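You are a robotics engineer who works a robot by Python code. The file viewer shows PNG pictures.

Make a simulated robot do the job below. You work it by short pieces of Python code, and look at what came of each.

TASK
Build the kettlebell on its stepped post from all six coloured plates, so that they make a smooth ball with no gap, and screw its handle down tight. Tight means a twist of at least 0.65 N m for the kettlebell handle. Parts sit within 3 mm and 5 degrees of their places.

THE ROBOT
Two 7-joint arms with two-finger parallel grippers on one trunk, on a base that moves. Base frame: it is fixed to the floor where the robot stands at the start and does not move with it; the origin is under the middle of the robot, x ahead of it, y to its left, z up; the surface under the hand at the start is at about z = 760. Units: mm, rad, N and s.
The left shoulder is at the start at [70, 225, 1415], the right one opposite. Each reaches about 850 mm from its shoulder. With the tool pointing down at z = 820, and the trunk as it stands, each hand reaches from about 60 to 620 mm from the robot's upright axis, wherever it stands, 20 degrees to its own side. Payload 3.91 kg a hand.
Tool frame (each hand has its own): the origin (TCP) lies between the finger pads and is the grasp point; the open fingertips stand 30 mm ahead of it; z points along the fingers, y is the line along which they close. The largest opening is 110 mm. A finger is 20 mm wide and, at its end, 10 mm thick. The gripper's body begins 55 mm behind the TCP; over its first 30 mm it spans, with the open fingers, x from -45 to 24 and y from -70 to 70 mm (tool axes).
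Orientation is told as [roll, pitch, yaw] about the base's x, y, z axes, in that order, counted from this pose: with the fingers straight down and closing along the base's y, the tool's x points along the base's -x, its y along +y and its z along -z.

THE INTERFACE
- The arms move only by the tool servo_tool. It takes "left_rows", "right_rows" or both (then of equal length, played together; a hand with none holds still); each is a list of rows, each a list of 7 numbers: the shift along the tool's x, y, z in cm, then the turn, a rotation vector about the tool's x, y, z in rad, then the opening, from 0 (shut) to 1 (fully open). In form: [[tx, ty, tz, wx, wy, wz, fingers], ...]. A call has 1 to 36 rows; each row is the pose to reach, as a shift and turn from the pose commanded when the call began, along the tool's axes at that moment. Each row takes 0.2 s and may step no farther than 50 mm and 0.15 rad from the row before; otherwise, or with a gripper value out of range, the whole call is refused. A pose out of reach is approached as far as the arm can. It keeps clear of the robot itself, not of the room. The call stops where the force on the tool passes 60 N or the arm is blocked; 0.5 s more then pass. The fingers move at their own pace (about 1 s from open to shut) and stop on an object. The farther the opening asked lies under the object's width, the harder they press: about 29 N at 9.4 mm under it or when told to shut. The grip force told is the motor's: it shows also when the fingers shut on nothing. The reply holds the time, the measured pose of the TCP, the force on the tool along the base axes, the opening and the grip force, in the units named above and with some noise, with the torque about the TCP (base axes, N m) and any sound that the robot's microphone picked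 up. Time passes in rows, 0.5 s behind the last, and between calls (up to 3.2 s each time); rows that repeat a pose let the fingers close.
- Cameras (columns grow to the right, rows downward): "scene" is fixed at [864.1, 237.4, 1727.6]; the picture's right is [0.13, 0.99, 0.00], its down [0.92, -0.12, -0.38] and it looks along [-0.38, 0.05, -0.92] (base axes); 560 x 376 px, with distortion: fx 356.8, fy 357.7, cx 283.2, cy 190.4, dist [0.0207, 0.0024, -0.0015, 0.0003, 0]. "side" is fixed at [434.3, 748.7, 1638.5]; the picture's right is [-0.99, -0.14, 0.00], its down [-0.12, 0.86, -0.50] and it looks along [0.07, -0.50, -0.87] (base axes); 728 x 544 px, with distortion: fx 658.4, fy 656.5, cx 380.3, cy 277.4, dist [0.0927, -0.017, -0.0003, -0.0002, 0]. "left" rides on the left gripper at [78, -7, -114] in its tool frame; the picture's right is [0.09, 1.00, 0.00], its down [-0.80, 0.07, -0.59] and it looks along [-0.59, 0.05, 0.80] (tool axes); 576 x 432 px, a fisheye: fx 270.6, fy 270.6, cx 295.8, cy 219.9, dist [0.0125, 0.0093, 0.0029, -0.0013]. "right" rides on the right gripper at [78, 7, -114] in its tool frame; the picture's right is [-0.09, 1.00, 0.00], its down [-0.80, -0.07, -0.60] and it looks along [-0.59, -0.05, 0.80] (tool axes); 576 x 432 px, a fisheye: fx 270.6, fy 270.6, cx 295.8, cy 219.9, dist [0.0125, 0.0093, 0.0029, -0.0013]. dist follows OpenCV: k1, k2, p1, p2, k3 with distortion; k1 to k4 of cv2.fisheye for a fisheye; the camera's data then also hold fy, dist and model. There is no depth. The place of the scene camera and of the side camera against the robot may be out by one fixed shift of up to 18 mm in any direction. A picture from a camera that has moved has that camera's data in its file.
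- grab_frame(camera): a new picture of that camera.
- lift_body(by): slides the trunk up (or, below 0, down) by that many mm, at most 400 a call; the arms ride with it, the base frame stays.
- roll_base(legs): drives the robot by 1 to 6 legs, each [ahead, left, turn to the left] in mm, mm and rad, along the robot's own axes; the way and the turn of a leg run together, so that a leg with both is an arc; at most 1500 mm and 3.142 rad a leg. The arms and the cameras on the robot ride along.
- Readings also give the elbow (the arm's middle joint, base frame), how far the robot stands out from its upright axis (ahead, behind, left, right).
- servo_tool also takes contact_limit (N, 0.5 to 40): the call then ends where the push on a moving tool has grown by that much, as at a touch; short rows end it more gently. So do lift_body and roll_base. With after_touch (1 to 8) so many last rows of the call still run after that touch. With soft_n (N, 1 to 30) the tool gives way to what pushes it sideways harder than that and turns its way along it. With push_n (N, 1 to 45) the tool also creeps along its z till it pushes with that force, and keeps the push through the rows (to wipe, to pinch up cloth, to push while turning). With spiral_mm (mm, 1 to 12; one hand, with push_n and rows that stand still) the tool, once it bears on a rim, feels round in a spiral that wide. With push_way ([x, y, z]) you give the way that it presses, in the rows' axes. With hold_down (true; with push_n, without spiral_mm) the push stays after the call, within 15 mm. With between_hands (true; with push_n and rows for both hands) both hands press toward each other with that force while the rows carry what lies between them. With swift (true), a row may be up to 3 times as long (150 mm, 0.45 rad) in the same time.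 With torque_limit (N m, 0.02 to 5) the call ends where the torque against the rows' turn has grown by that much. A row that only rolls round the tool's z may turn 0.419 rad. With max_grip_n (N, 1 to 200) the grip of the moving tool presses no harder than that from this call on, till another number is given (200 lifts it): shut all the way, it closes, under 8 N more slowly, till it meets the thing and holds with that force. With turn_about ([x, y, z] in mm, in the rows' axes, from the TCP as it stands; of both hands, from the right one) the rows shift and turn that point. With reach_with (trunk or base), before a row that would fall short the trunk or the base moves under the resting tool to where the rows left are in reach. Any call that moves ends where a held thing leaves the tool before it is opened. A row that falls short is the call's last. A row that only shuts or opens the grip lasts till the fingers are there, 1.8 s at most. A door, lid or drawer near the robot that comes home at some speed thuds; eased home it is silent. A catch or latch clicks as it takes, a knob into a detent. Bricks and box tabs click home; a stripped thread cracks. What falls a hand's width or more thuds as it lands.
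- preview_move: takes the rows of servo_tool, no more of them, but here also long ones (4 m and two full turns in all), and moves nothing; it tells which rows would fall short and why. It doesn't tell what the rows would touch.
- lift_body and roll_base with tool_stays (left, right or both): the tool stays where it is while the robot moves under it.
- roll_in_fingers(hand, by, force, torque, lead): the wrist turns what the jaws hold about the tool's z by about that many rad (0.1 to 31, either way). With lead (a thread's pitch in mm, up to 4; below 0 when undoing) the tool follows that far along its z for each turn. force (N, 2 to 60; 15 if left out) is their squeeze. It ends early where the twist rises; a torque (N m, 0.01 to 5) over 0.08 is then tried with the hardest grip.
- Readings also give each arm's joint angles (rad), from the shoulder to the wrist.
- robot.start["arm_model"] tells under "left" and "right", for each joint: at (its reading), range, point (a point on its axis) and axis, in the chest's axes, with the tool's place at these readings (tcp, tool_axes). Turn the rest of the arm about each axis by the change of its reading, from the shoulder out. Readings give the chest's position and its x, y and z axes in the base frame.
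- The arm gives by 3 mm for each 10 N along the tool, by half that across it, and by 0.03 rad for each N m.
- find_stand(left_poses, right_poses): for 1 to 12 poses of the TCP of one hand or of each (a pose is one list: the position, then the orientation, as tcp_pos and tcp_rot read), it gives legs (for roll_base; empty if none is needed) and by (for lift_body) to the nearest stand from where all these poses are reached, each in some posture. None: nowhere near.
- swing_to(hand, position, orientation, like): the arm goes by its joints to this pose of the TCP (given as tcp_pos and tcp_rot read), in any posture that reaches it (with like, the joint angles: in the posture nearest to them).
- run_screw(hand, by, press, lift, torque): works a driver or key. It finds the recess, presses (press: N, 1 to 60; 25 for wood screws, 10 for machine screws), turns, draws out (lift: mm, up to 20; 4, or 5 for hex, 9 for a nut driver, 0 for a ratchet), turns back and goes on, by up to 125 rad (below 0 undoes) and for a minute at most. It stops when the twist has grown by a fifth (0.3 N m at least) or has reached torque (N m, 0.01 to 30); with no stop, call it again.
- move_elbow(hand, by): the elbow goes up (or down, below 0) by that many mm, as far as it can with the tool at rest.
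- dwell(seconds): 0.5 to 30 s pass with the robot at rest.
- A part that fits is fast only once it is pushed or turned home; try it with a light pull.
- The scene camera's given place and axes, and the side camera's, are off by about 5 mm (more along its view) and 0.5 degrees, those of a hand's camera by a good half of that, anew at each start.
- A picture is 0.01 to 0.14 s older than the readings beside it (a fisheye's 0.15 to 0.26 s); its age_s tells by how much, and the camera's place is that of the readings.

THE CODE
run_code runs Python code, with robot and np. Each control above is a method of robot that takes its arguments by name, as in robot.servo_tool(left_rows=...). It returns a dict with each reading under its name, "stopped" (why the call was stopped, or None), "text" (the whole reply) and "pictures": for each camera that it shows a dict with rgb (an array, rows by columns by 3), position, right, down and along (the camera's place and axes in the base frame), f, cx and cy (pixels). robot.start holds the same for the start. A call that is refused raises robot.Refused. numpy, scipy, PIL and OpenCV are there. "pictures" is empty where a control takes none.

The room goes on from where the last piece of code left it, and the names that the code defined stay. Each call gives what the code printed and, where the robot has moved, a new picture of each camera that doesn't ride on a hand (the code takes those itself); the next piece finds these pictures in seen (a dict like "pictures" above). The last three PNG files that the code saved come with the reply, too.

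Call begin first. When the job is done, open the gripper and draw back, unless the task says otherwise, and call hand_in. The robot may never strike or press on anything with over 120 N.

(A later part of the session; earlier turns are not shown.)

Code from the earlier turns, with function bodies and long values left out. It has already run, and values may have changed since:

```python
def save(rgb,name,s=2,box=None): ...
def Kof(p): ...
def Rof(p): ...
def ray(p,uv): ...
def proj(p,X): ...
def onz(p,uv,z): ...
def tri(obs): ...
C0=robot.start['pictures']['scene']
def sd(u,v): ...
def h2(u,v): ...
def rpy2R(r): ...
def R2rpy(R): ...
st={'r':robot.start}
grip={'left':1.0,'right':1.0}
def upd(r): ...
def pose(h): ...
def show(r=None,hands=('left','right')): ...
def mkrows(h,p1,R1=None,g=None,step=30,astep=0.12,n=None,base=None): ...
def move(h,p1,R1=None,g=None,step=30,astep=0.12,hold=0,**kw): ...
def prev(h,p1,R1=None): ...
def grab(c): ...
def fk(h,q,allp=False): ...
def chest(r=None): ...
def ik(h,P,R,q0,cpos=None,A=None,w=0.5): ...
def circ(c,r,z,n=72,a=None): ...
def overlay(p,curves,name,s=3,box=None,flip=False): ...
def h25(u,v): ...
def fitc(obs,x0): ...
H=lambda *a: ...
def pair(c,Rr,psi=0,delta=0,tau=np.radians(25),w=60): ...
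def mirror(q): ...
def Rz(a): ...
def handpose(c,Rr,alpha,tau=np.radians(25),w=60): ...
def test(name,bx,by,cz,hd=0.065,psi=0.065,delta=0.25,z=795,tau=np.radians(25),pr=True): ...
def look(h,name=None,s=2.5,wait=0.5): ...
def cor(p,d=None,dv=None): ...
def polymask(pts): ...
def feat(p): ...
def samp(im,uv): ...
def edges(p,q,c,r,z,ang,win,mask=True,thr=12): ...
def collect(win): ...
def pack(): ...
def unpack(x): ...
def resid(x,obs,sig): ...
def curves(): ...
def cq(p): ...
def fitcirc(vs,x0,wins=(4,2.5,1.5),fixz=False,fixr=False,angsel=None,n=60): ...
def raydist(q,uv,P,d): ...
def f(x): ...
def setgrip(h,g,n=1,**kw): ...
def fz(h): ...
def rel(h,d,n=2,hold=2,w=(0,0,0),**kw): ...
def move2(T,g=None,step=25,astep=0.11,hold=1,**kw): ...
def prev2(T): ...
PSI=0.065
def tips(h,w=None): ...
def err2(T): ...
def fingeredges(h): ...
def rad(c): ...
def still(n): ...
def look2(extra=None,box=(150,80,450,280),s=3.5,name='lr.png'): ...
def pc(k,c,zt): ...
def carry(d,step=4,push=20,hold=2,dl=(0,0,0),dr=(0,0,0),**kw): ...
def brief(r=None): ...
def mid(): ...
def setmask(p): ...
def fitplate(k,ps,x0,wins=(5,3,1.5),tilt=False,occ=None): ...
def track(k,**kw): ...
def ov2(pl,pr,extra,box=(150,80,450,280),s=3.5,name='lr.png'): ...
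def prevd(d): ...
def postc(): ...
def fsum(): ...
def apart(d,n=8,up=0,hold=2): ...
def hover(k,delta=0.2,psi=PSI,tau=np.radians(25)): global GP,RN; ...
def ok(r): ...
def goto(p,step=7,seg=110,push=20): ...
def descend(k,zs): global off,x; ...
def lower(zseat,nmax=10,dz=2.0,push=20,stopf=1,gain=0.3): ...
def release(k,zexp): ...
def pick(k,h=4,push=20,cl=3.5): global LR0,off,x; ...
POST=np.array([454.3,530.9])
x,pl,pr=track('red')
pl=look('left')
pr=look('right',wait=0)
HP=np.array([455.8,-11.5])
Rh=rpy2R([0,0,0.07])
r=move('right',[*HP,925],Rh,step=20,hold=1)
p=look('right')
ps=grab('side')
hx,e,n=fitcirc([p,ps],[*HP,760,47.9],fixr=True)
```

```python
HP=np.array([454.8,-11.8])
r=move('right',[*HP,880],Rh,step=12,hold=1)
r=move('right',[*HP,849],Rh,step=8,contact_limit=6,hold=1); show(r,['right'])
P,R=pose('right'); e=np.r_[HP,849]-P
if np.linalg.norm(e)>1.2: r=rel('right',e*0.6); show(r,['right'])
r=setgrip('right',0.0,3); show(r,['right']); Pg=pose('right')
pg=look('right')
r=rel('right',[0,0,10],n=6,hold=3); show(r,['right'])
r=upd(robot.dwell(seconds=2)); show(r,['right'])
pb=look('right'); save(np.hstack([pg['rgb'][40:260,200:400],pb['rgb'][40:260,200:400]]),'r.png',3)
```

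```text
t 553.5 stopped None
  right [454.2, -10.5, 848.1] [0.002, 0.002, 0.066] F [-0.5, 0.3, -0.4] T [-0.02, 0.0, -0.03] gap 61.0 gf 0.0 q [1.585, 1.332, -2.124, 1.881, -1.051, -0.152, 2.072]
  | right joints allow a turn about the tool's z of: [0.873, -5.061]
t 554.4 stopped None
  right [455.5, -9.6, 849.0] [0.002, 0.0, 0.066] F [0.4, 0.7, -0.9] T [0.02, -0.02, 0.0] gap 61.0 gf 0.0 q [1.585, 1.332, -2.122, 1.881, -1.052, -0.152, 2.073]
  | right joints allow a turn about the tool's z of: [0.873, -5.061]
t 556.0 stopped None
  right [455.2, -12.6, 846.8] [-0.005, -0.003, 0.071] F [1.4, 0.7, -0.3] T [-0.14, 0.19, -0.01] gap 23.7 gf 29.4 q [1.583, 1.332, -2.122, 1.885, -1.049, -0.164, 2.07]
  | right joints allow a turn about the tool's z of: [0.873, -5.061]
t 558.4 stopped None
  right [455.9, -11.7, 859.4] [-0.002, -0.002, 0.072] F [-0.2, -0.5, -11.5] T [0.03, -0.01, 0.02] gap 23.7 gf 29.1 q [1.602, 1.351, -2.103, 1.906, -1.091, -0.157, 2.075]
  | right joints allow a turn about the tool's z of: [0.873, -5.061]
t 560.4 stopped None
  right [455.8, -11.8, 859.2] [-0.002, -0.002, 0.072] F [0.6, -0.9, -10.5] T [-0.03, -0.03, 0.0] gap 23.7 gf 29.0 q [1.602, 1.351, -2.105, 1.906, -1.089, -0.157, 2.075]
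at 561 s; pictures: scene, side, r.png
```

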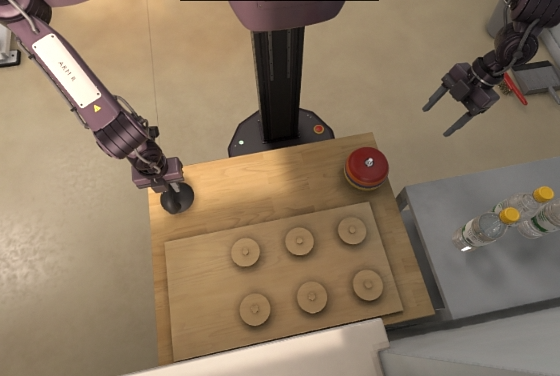

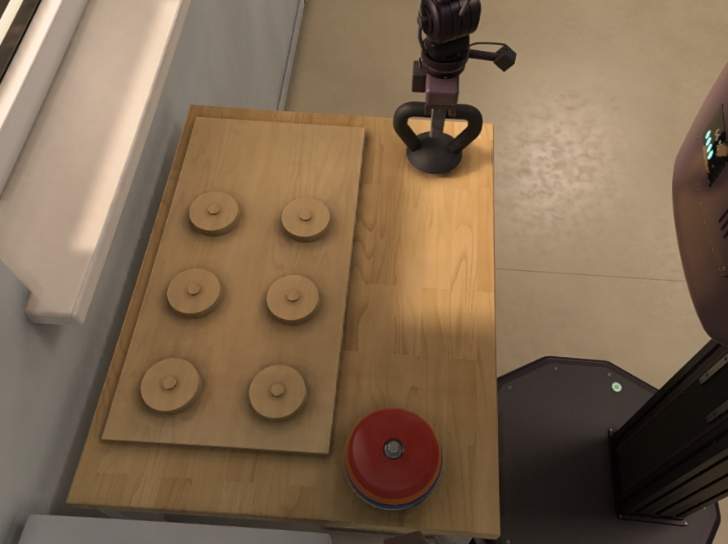

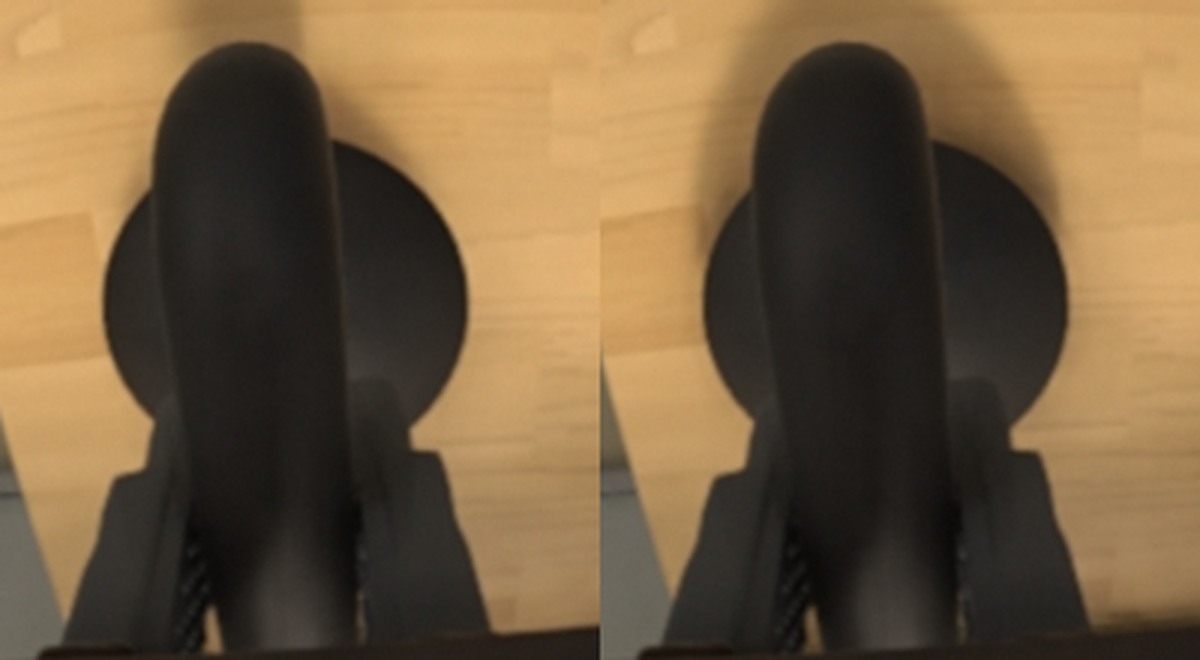

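```python
print('dustpan',onz(cor(C0),[(497,72),(500,35)],0))
for bx,by,cz in ((55,480,1300),(55,480,1380),(50,560,1350),(0,560,1350),(55,420,1380)):
    q,e=ik('right',[*POST,950],rpy2R([0,0,2.0]),np.array([1.3,0.6,-1.6,1.8,-1.1,-0.1,0.5]),np.array([bx+5,by,cz]),Rz(0.06),w=0.3); print(bx,by,cz,q,e)
```

```text
dustpan [[-430.55 1702.32    0.  ]
 [-704.85 1820.53    0.  ]]
55 480 1300 [ 1.45  0.15 -1.72  1.61 -1.42 -0.13  1.1 ] 0.00047603404652896765
55 480 1380 [ 1.25  0.13 -1.74  1.46 -1.33 -0.29  0.95] 0.000439238308703614
50 560 1350 [ 1.32  0.4  -1.72  1.72 -1.36 -0.27  0.94] 0.0003255812926813679
0 560 1350 [ 1.34  0.36 -1.72  1.53 -1.34 -0.2   0.8 ] 0.0002922140456749273
55 420 1380 [ 1.25 -0.08 -1.74  1.24 -1.33 -0.26  0.95] 0.0006311145174849892
at 561 s; pictures: none, as the robot has not moved
```

```python
r=move('right',[450,100,864],Rh,step=8,hold=1); show(r,['right'])
r=upd(robot.roll_base(legs=[[-15,230,0]],contact_limit=15)); show(r); print(r['robot x, y, heading'])
r=upd(robot.lift_body(by=108,contact_limit=15)); show(r); print(r['chest position'])
pb=look('right'); save(np.hstack([pg['rgb'][40:260,200:400],pb['rgb'][40:260,200:400]]),'r.png',3)
```

```text
t 564.4 stopped None
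  right [449.9, 101.6, 865.0] [-0.002, -0.002, 0.072] F [-0.1, -1.5, -11.1] T [-0.01, -0.01, -0.01] gap 23.7 gf 29.4 q [1.6, 1.077, -2.093, 2.039, -1.117, -0.208, 2.471]
  | right joints allow a turn about the tool's z of: [0.524, -5.585]
t 569.8 stopped None
  left [400.2, 908.6, 1010.5] [-0.003, -0.435, -1.197] F [0.4, -0.4, 0.1] T [0.01, 0.03, 0.01] gap 70.1 gf 0.0 q [1.171, 1.613, -1.206, 2.129, -1.199, 0.284, 0.88]
  right [421.2, 330.0, 864.0] [-0.002, -0.002, 0.072] F [0.4, 0.2, -11.3] T [0.01, -0.03, -0.03] gap 23.7 gf 29.3 q [1.6, 1.077, -2.093, 2.039, -1.117, -0.208, 2.47]
[31.8, 571.8, 0.061]
t 577.2 stopped None
  left [398.4, 909.0, 1117.7] [-0.003, -0.435, -1.197] F [0.3, 0.0, 0.3] T [-0.05, 0.01, -0.02] gap 70.1 gf 0.0 q [1.145, 1.614, -1.182, 2.131, -1.197, 0.284, 0.88]
  right [421.4, 330.9, 971.1] [-0.002, -0.002, 0.072] F [0.2, 0.1, -10.9] T [0.01, -0.04, 0.01] gap 23.7 gf 29.1 q [1.6, 1.077, -2.093, 2.039, -1.117, -0.208, 2.471]
[39.6, 573.5, 1370.2]
at 578 s; pictures: scene, side, r.png
```

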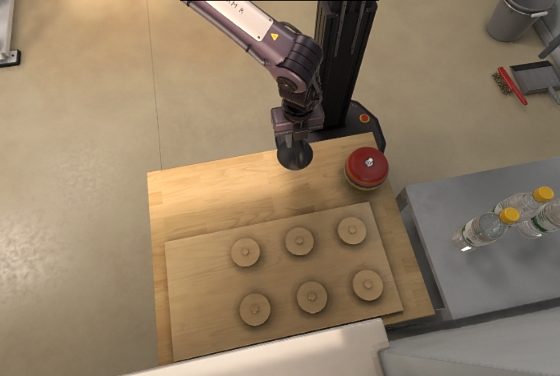

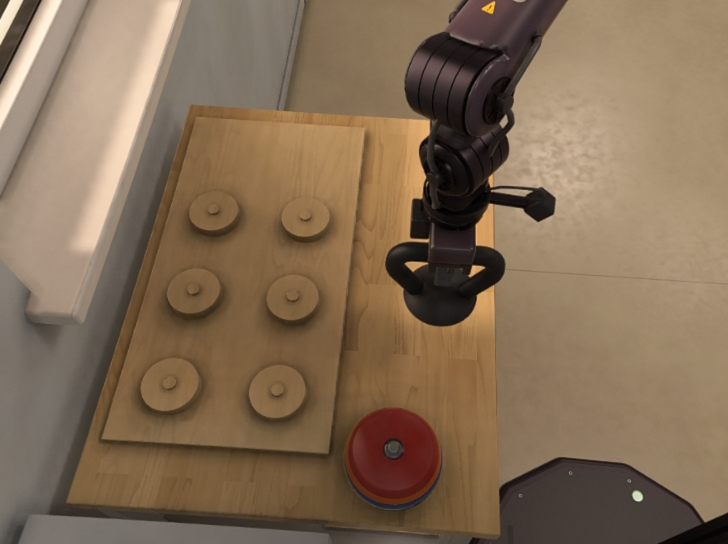

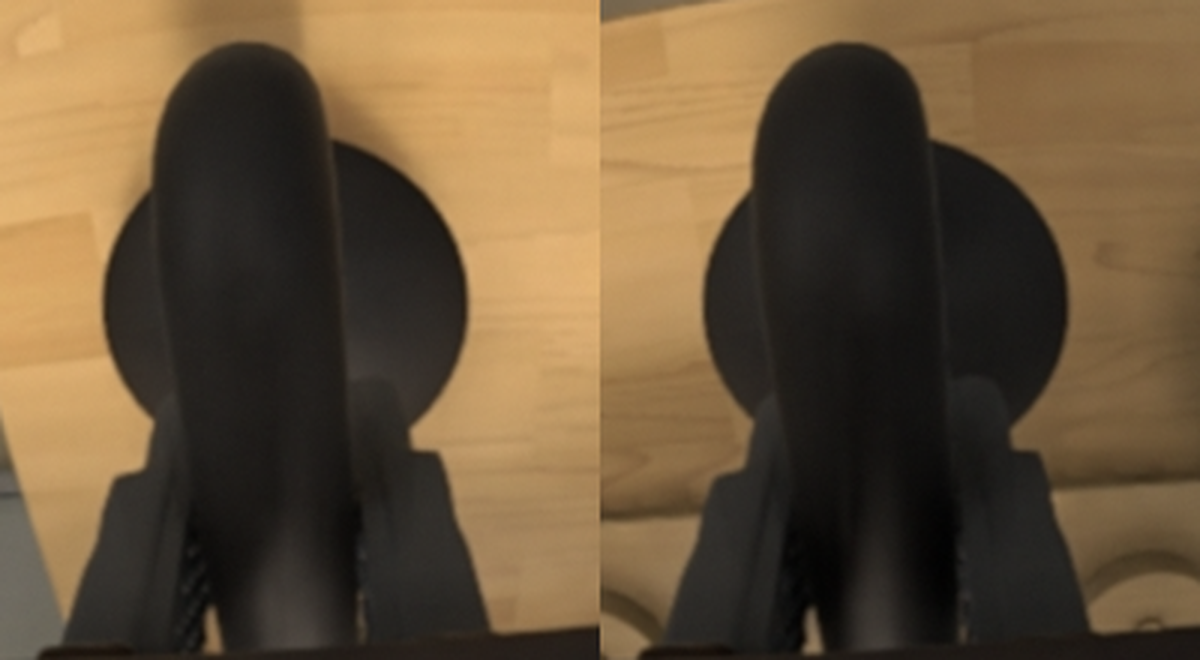

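```python
r=move('right',[440,420,968],rpy2R([0,0,1.8]),step=8,astep=0.09); show(r,['right'])
r=move('right',[*POST,966],rpy2R([0,0,3.6]),step=8,astep=0.09,hold=2); show(r,['right'])
a=np.radians(115); PLk=np.r_[POST+125*np.array([np.cos(a),np.sin(a)]),865]; RLk=rpy2R([0,-1.0,a-np.pi])
prev('left',PLk+[-20,50,60],RLk); prev('left',PLk,RLk)
```

```text
t 584.4 stopped None
  right [439.9, 419.8, 969.7] [0.004, 0.005, 1.797] F [0.4, -0.4, -14.6] T [0.01, 0.02, -0.02] gap 23.7 gf 29.4 q [1.656, 0.71, -2.168, 1.948, -1.044, -0.131, 1.018]
  | right joints allow a turn about the tool's z of: [2.094, -4.189]
t 589.8 stopped None
  right [452.0, 528.2, 965.3] [-0.005, 0.002, -2.682] F [0.0, 0.6, -11.4] T [0.01, 0.01, -0.03] gap 23.7 gf 29.0 q [1.705, 0.314, -2.204, 1.792, -0.96, 0.0, -0.534]
  | right joints allow a turn about the tool's z of: [3.665, -2.618]
every row is in reach
every row is in reach
at 590 s; pictures: scene, side
```

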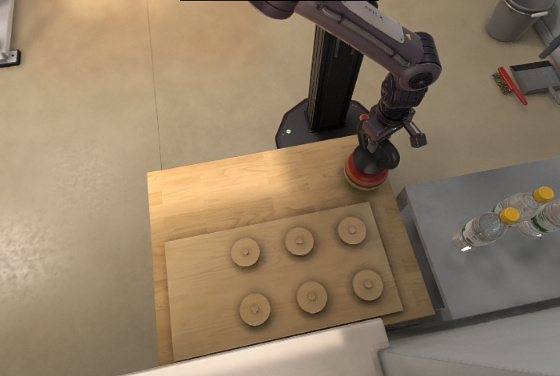

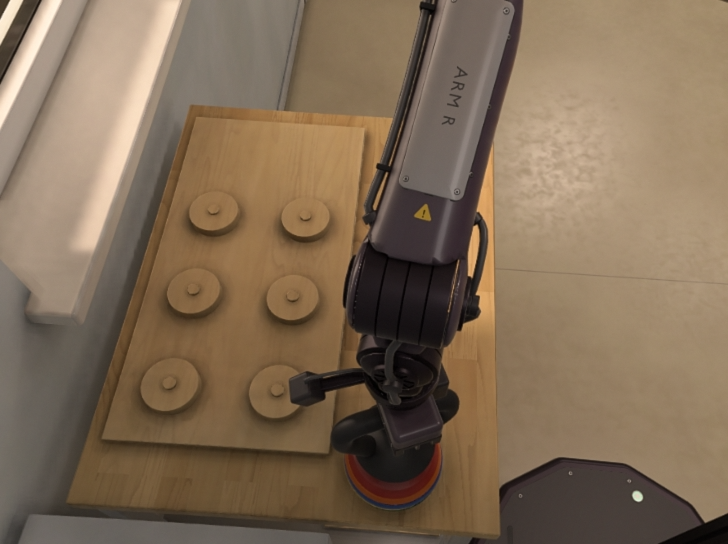

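```python
r=move('left',PLk+[-20,50,60],RLk,g=1.0,step=25); r=move('left',PLk,RLk,step=12,hold=1); show()
pl=look('left'); pr=look('right',wait=0); print(pl['position'])
def dome_model():
    P,R=pose('right'); return P+R@DO
DO=Pg[1].T@(np.array([454.5,-12,760])-Pg[0]); print(DO,dome_model())
d=dome_model()
cv=[circ(d[:2],47.9,d[2],40),circ(POST,48.1,846.2,40),circ(POST,6,863,8)]
overlay(cor(pl),cv,'l.png',5,(180,110,420,270)); overlay(cor(pr),cv+[circ(POST,61.5,810,40)],'r.png',4,(180,40,420,260));
```

```text
t 594.8 stopped None
  left [401.1, 645.2, 867.7] [0.001, -0.999, -1.133] F [-0.1, -0.5, -0.2] T [-0.01, 0.03, -0.01] gap 110.0 gf 0.0 q [0.6, 0.899, -1.644, 1.723, 0.023, 0.077, 0.675]
  right [451.9, 528.0, 965.3] [-0.005, 0.002, -2.682] F [0.4, 0.3, -10.9] T [-0.02, 0.01, 0.01] gap 23.7 gf 29.0 q [1.705, 0.314, -2.203, 1.792, -0.962, 0.0, -0.532]
  | left joints allow a turn about the tool's z of: [4.014, -3.316]
[337.5 767.8 863.1]
[ 0.92  1.08 86.79] [453.26 527.9  878.5 ]
at 595 s; pictures: scene, side, l.png, r.png
```

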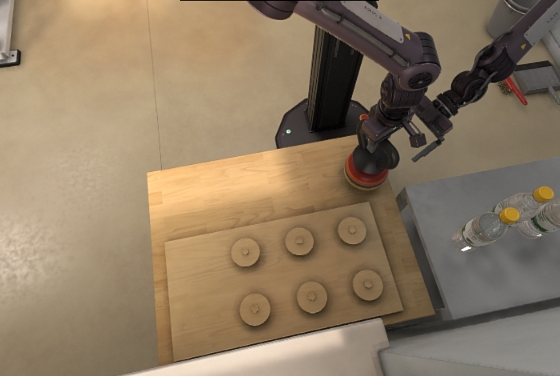

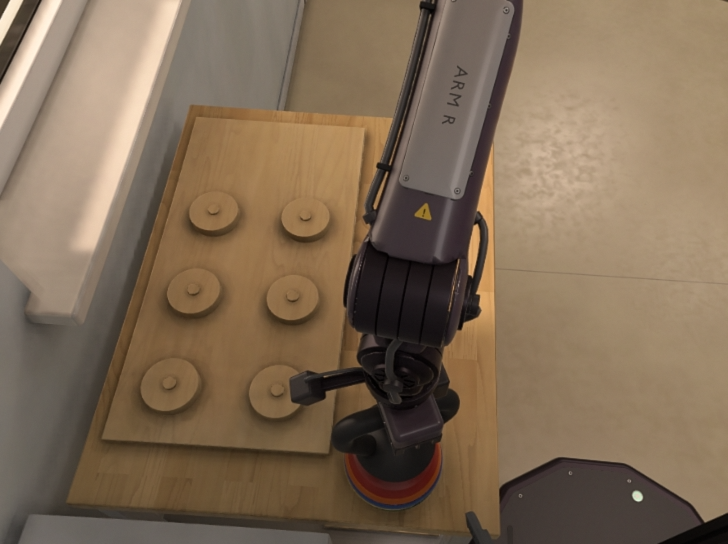

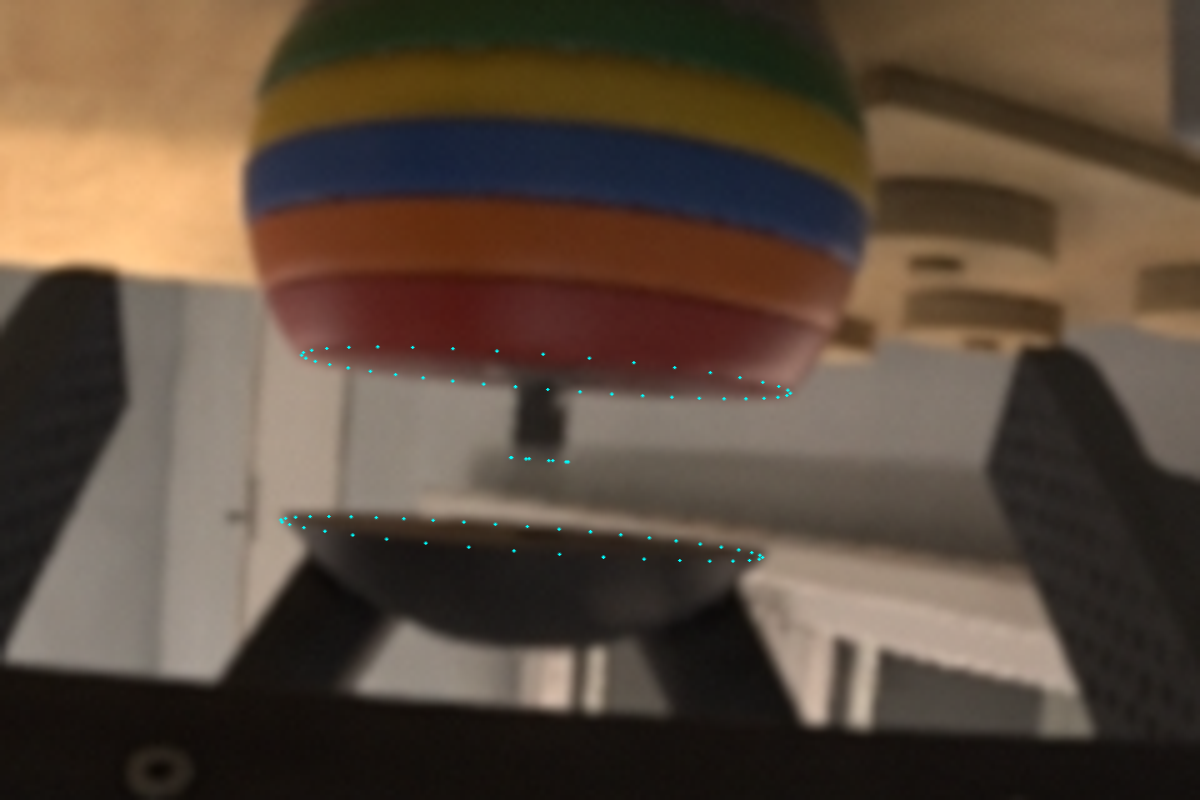

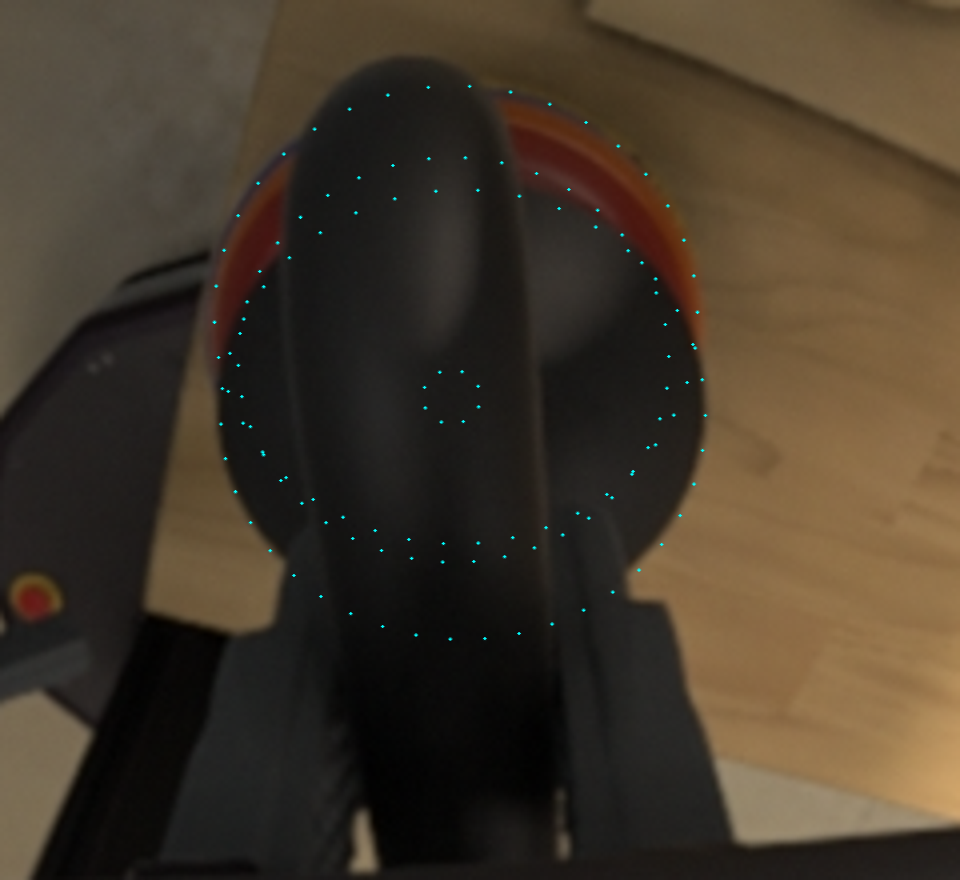

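```python
PT=np.array([454.2,531.3])
def sr(): 
    r=st['r']; print('dome',dome_model(),'rot',r['right_tcp_rot'],'F',r['right_force'],'T',r['right_wrist_torque'],'gap',r['right_finger_gap'],'q7',r['right_joint angles'][6],r['stopped'] or '')
    for l in r['text'].split('\n'):
        if not l.startswith(('time','left_','right_','trunk travel','robot x','stands out','chest ','left joints allow','right joints allow')): print('  |',l)
r=rel('right',np.r_[PT,868]-dome_model(),n=5); sr()
r=rel('right',(np.r_[PT,865]-dome_model())*[0.6,0.6,1],n=3); sr()
for i in range(10):
    F=fz('right'); d=dome_model()
    dxy=(PT-d[:2])*0.3 if F[2]<-9 and d[2]>861 else np.where(np.abs(F[:2])>1.3,F[:2]*0.2,0)
    r=rel('right',[*dxy,-1.6],n=2,hold=3); sr()
    if fz('right')[2]>-3: break
pl=look('left'); d=dome_model(); overlay(cor(pl),[],'l.png',5,(180,110,420,270));
```

```text
dome [455.49 533.27 869.3 ] rot [-0.005, 0.001, -2.68] F [-0.2, 0.3, -11.7] T [0.0, 0.02, -0.01] gap 23.7 q7 -0.539 
dome [454.59 531.37 863.5 ] rot [-0.005, 0.001, -2.68] F [-0.2, 0.3, -11.8] T [-0.02, 0.02, -0.03] gap 23.7 q7 -0.579 
dome [454.36 530.8  862.3 ] rot [-0.005, 0.002, -2.682] F [-0.5, 0.1, -11.2] T [-0.02, 0.0, 0.01] gap 23.7 q7 -0.581 
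dome [454.26 531.7  862.  ] rot [-0.005, 0.002, -2.68] F [0.4, -0.2, -12.3] T [0.0, 0.01, -0.03] gap 23.7 q7 -0.579 
dome [453.59 531.16 858.3 ] rot [-0.005, 0.001, -2.682] F [-0.7, -0.2, -10.7] T [0.02, 0.0, -0.02] gap 23.7 q7 -0.586 
dome [453.89 530.96 859.1 ] rot [-0.005, 0.001, -2.682] F [0.3, 0.2, -11.7] T [0.0, -0.04, 0.04] gap 23.7 q7 -0.585 
dome [454.39 531.16 856.7 ] rot [-0.005, 0.001, -2.682] F [0.7, -1.6, -11.0] T [-0.01, 0.06, 0.04] gap 23.7 q7 -0.586 
dome [455.29 532.06 855.6 ] rot [-0.005, 0.001, -2.682] F [-0.2, 0.2, -10.9] T [0.03, 0.02, 0.0] gap 23.7 q7 -0.59 
dome [454.56 532.1  852.1 ] rot [-0.005, 0.002, -2.682] F [0.8, 1.2, -12.8] T [0.07, 0.0, 0.0] gap 23.7 q7 -0.59 
dome [454.56 532.1  852.1 ] rot [-0.005, 0.002, -2.682] F [-0.3, -0.6, -7.3] T [0.0, 0.06, -0.05] gap 23.7 q7 -0.592 
dome [454.56 532.1  852.1 ] rot [-0.005, 0.002, -2.682] F [-0.6, -0.8, -4.9] T [0.03, 0.0, -0.02] gap 23.7 q7 -0.593 
dome [454.56 532.1  852.1 ] rot [-0.005, 0.002, -2.682] F [0.9, 0.9, 2.4] T [-0.01, 0.11, 0.02] gap 23.7 q7 -0.593
at 610 s; pictures: scene, side, l.png
```

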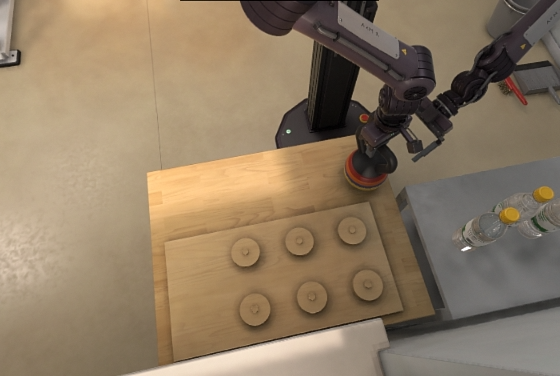

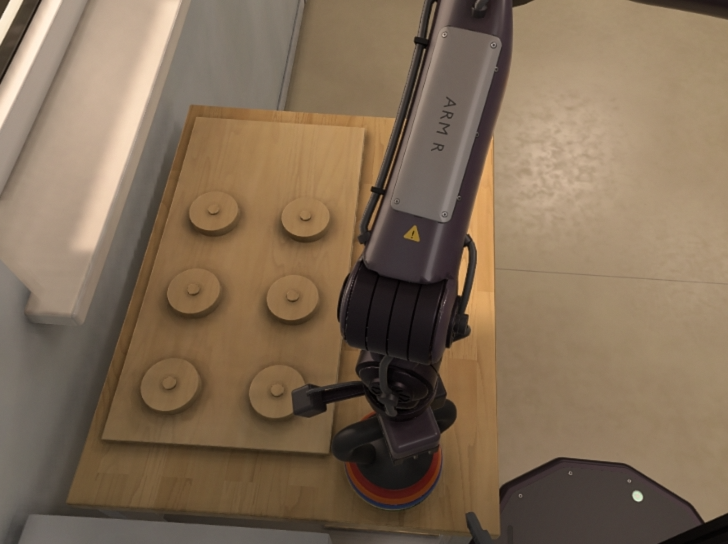

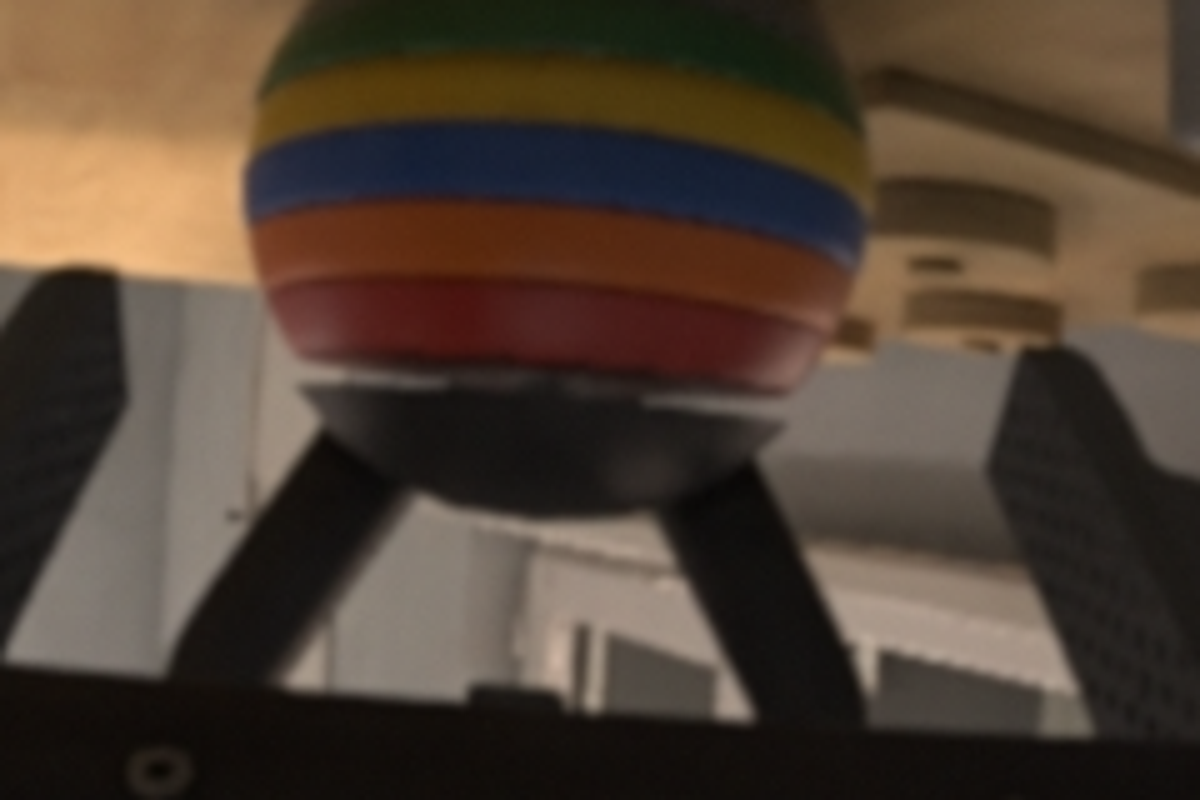

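```python
def turn(ang,step=0.15,dz=0,tl=0.3,hold=2,about=None,**kw):
    n=max(1,int(np.ceil(abs(ang)/step))); rows=[[0,0,dz/10*i/n,0,0,ang*i/n,grip['right']] for i in range(1,n+1)]; rows+=[rows[-1]]*hold
    if tl: kw['torque_limit']=tl
    if about is not None: kw['turn_about']=[float(v) for v in about]
    return upd(robot.servo_tool(right_rows=rows,**kw))
total=0
for i in range(3):
    r=turn(1.05,dz=0.4,about=[0.6,0.7,87]); sr()
    if r['stopped'] or np.linalg.norm(fz('right')[:2])>8: break
pl=look('left'); overlay(cor(pl),[],'l.png',5,(180,110,420,270));
```

```text
dome [454.89 531.83 853.6 ] rot [-0.006, 0.002, 2.55] F [-1.9, 2.2, 4.7] T [0.02, 0.0, 0.12] gap 23.7 q7 0.374 
dome [452.78 532.73 852.3 ] rot [-0.006, 0.0, 1.501] F [-2.1, 0.7, 3.4] T [0.01, -0.01, 0.06] gap 23.7 q7 1.353 
dome [452.91 533.03 851.8 ] rot [-0.004, -0.002, 0.456] F [2.8, 2.9, 0.9] T [-0.3, 0.07, 0.09] gap 23.7 q7 2.368
at 616 s; pictures: scene, side, l.png
```

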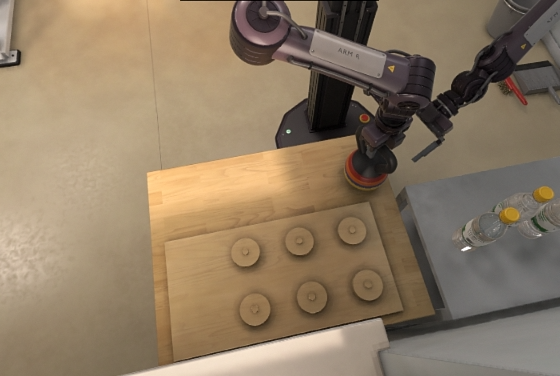

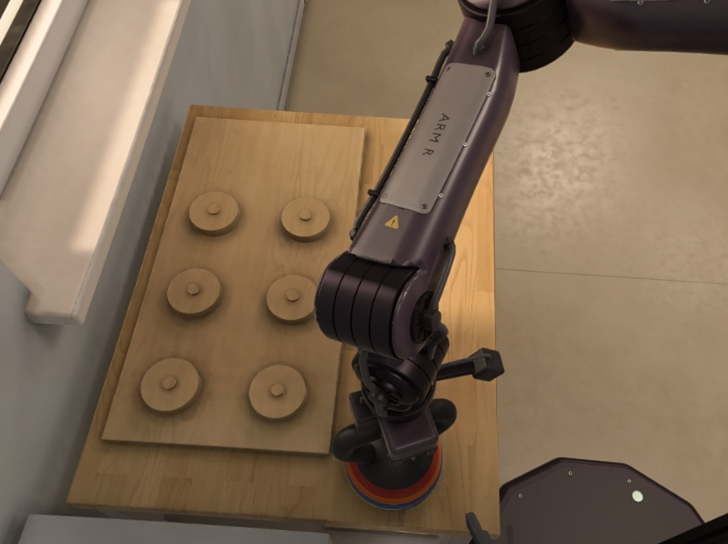

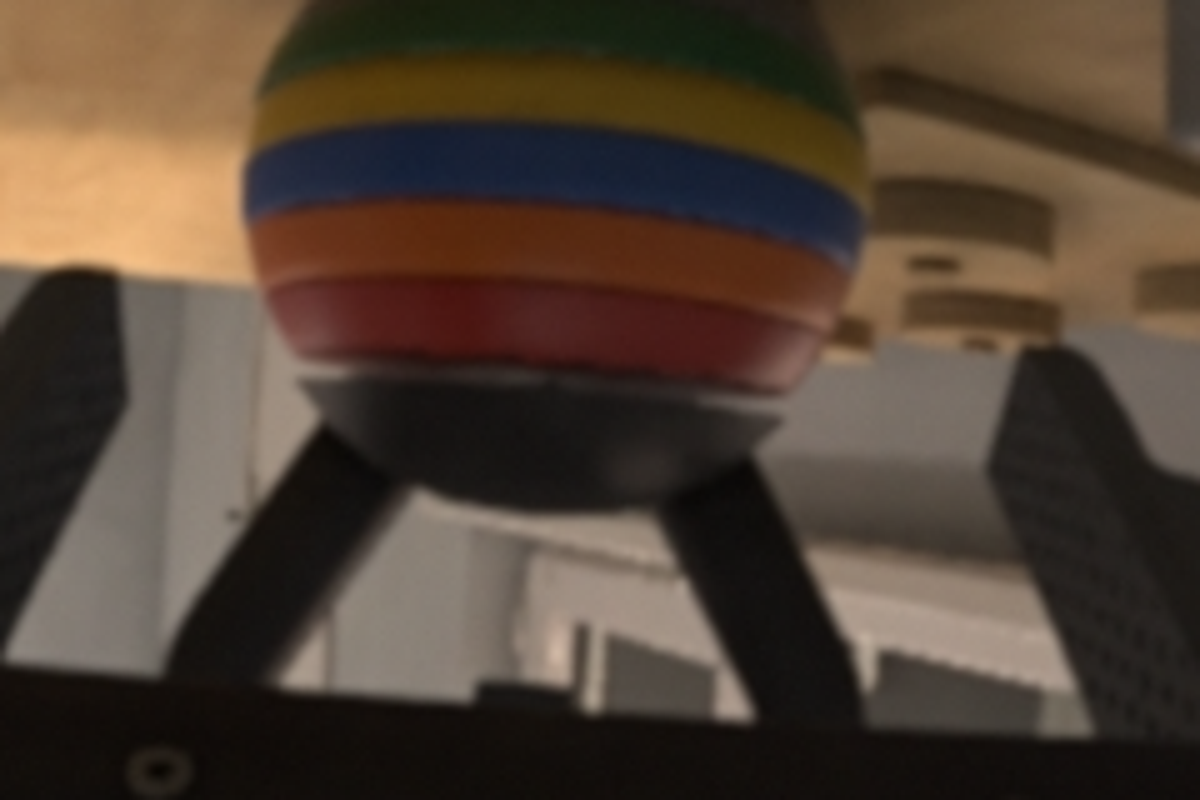

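```python
def yaw_now(): R=pose('right')[1]; return np.arctan2(-R[1,0],-R[0,0])
def regrip(ztcp):
    y=yaw_now()
    r=setgrip('right',0.45,2)
    r=move('right',[*PT,ztcp+66],rpy2R([0,0,y]),step=15,contact_limit=8); 
    assert not r['stopped'],r['stopped']
    r=turn(-np.pi,step=0.35,tl=None,hold=1)
    Rt=rpy2R([0,0,y+np.pi])
    r=move('right',[*PT,ztcp+45],Rt,step=12,hold=1)
    r=move('right',[*PT,ztcp],Rt,step=8,contact_limit=6,hold=1)
    assert not r['stopped'],r['stopped']
    e=np.r_[PT,ztcp]-pose('right')[0]
    if np.linalg.norm(e[:2])>1.2: r=rel('right',e*[.5,.5,0])
    r=setgrip('right',0.0,3); sr()
def stroke(tl=0.3):
    for i in range(3):
        r=turn(np.pi/3,dz=0.4,tl=tl); sr()
        if r['stopped'] or np.linalg.norm(fz('right')[:2])>10: break
    pl=look('left'); return pl
ims=[pl['rgb'][170:220,225:350]]
regrip(938.5); pl=stroke(); ims.append(pl['rgb'][170:220,225:350]); save(np.vstack(ims),'l.png',8)
```

```text
dome [455.04 531.24 849.01] rot [-0.005, 0.003, -2.686] F [-1.3, 3.9, -0.7] T [-0.06, -0.04, 0.0] gap 23.9 q7 -0.562 
dome [454.29 530.01 848.81] rot [-0.003, 0.004, 2.547] F [0.8, 2.5, 2.1] T [-0.02, 0.04, 0.07] gap 23.9 q7 0.387 
dome [453.   530.35 848.5 ] rot [-0.004, 0.001, 1.499] F [1.9, 6.1, -0.3] T [-0.31, -0.01, 0.1] gap 23.9 q7 1.374 
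dome [451.84 531.4  849.11] rot [-0.002, 0.003, 0.456] F [-1.6, 6.0, 0.9] T [-0.26, 0.03, 0.08] gap 23.9 q7 2.377
at 635 s; pictures: scene, side, l.png
```

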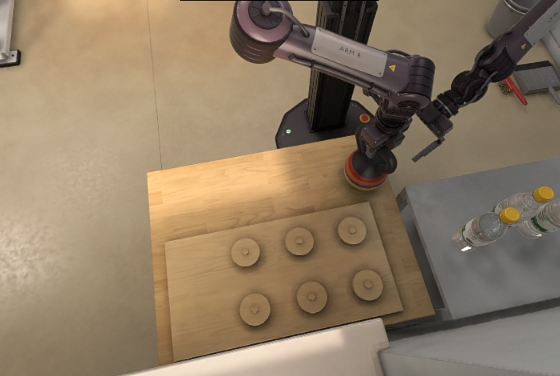

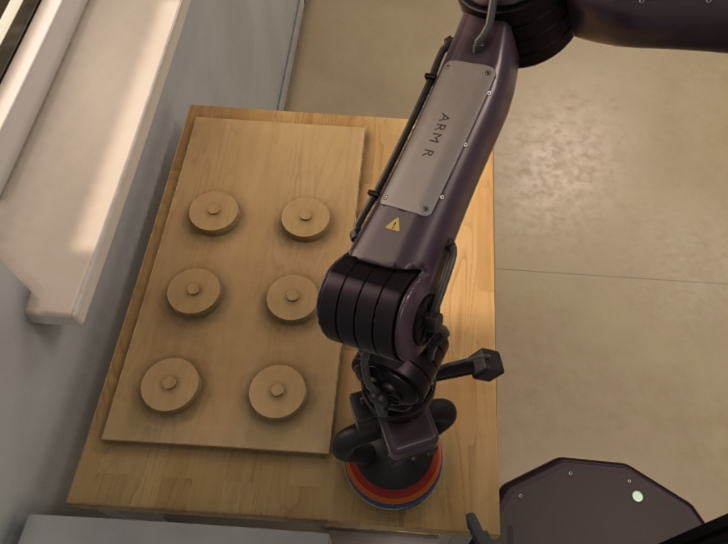

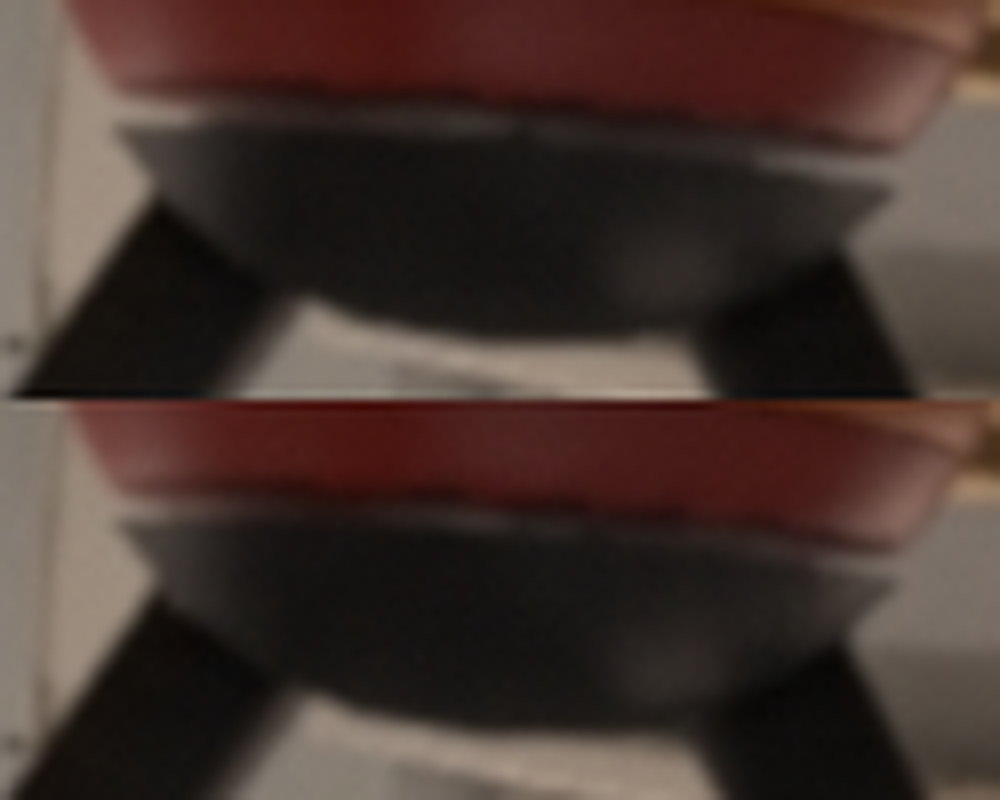

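```python
def turn2(ang,step=0.15,dz=0,tl=0.3,hold=2,dxy=(0,0)):
    R=pose('right')[1]; t=R.T@np.array([*dxy,-dz])/10
    n=max(1,int(np.ceil(abs(ang)/step))); rows=[[*map(float,t*i/n),0,0,ang*i/n,grip['right']] for i in range(1,n+1)]; rows+=[rows[-1]]*hold
    return upd(robot.servo_tool(right_rows=rows,torque_limit=tl))
def stroke(tl=0.25):
    for i in range(3):
        F=fz('right'); r=turn2(np.pi/3,step=0.12,dz=0.35,tl=tl,dxy=(F[:2]*0.15).clip(-1,1)); sr()
        if r['stopped'] or abs(r['right_wrist_torque'][2])>0.28 or np.linalg.norm(fz('right')[:2])>12: return look('left'),True
    return look('left'),False
for j in range(3):
    regrip(937-j); pl,done=stroke(); ims.append(pl['rgb'][170:220,225:350])
    if done: break
save(np.vstack(ims),'l.png',5)
```

```text
dome [454.7  530.65 850.31] rot [0.003, -0.004, -2.685] F [0.2, -0.1, 1.0] T [0.01, 0.01, 0.01] gap 23.8 q7 -0.55 
dome [453.54 530.21 850.12] rot [0.006, 0.001, 2.553] F [0.1, 3.2, -0.2] T [0.03, -0.01, 0.1] gap 23.8 q7 0.382 
dome [452.57 531.76 849.12] rot [0.003, 0.007, 1.509] F [0.5, 2.7, 0.1] T [0.06, 0.28, 0.09] gap 23.8 q7 1.361 
dome [453.27 533.11 848.8 ] rot [-0.004, 0.001, 0.463] F [2.2, 2.4, 1.4] T [0.01, 0.06, 0.12] gap 23.8 q7 2.396 
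dome [454.94 531.46 849.01] rot [-0.001, 0.001, -2.68] F [-0.4, 1.2, 3.4] T [0.06, 0.0, -0.05] gap 24.1 q7 -0.583 
dome [453.81 529.95 848.71] rot [0.002, 0.002, 2.553] F [-0.8, -3.0, 4.9] T [-0.06, -0.04, 0.11] gap 24.1 q7 0.389 
dome [453.67 530.88 848.71] rot [0.001, 0.002, 1.509] F [0.2, -0.4, 1.7] T [-0.02, 0.0, 0.03] gap 24.1 q7 1.361 
dome [453.45 532.54 848.4 ] rot [-0.002, -0.001, 0.463] F [0.4, 0.1, 2.4] T [0.03, -0.03, 0.03] gap 24.1 q7 2.368 
dome [454.85 532.06 848.3 ] rot [-0.003, -0.003, -2.678] F [-1.1, 2.8, 1.4] T [0.06, -0.04, 0.01] gap 23.9 q7 -0.585 
dome [453.92 531.4  848.  ] rot [-0.003, -0.004, 2.561] F [0.2, 0.7, 1.3] T [0.05, 0.02, 0.03] gap 23.9 q7 0.377 
dome [453.44 531.63 847.1 ] rot [-0.002, -0.001, 1.509] F [-3.4, 3.4, 0.3] T [0.02, -0.14, 0.1] gap 23.9 q7 1.358 
dome [452.99 532.95 846.81] rot [0.0, 0.0, 0.467] F [-0.3, -1.9, 0.8] T [0.03, -0.01, 0.0] gap 23.9 q7 2.37
at 693 s; pictures: scene, side, l.png
```

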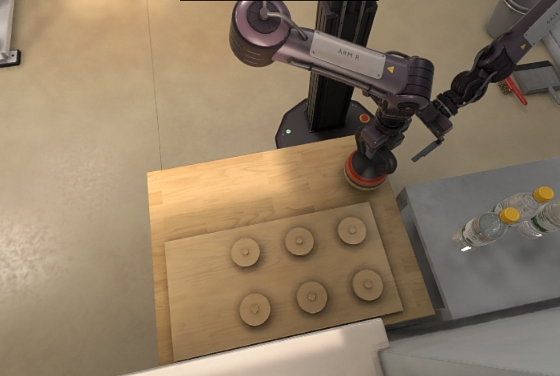

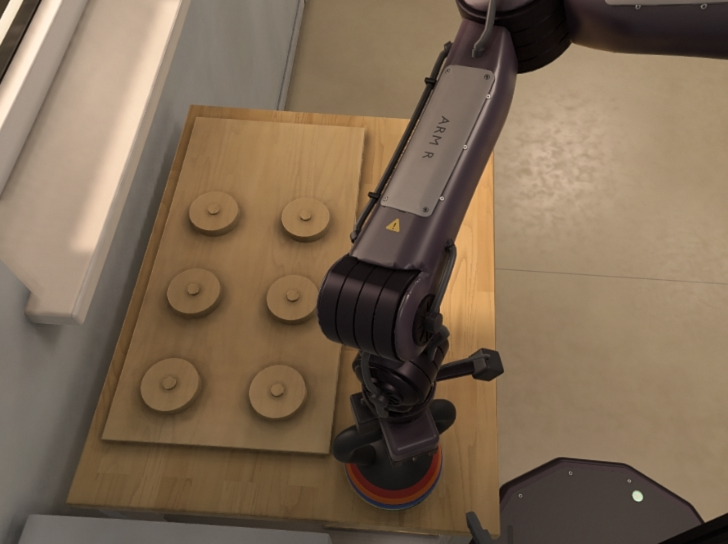

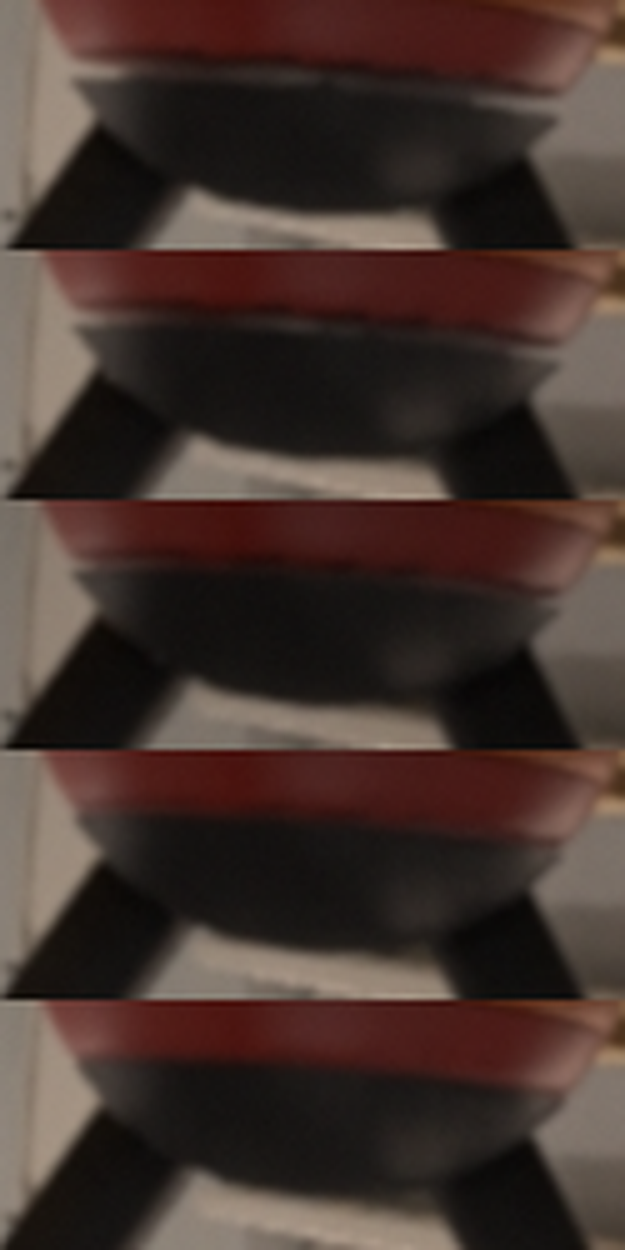

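```python
regrip(934.5)
for i in range(6):
    F=fz('right'); r=turn2(np.pi/6,step=0.06,dz=0.17,tl=0.22,dxy=(F[:2]*0.12).clip(-1,1)); sr()
    if r['stopped'] or abs(r['right_wrist_torque'][2])>0.25: break
pl=look('left'); overlay(cor(pl),[],'l.png',5,(180,110,420,270));
```

```text
dome [455.02 531.11 848.01] rot [0.001, 0.001, -2.676] F [-1.1, 2.5, 1.8] T [0.03, -0.01, -0.01] gap 24.1 q7 -0.571 
dome [454.52 530.97 847.91] rot [0.001, 0.002, 3.085] F [-0.3, 0.0, 0.3] T [0.04, 0.0, 0.08] gap 24.1 q7 -0.094 
dome [454.31 530.18 848.61] rot [-0.001, 0.004, 2.562] F [1.1, 1.4, -1.7] T [0.06, -0.06, 0.01] gap 24.1 q7 0.394 
dome [453.58 530.42 848.41] rot [0.001, 0.003, 2.037] F [2.3, -0.1, -0.2] T [0.08, 0.01, 0.11] gap 24.1 q7 0.883 
dome [453.63 532.19 848.11] rot [-0.002, 0.004, 1.518] F [3.1, -0.3, 1.7] T [0.01, 0.0, 0.09] gap 24.1 q7 1.368 
dome [453.81 532.67 848.01] rot [-0.005, 0.003, 0.993] F [1.6, 1.2, -0.3] T [-0.06, -0.06, 0.03] gap 24.1 q7 1.906 
dome [453.47 532.3  847.9 ] rot [-0.004, 0.001, 0.47] F [3.2, -0.9, 2.9] T [-0.15, 0.05, 0.18] gap 24.1 q7 2.424
at 720 s; pictures: scene, side, l.png
```

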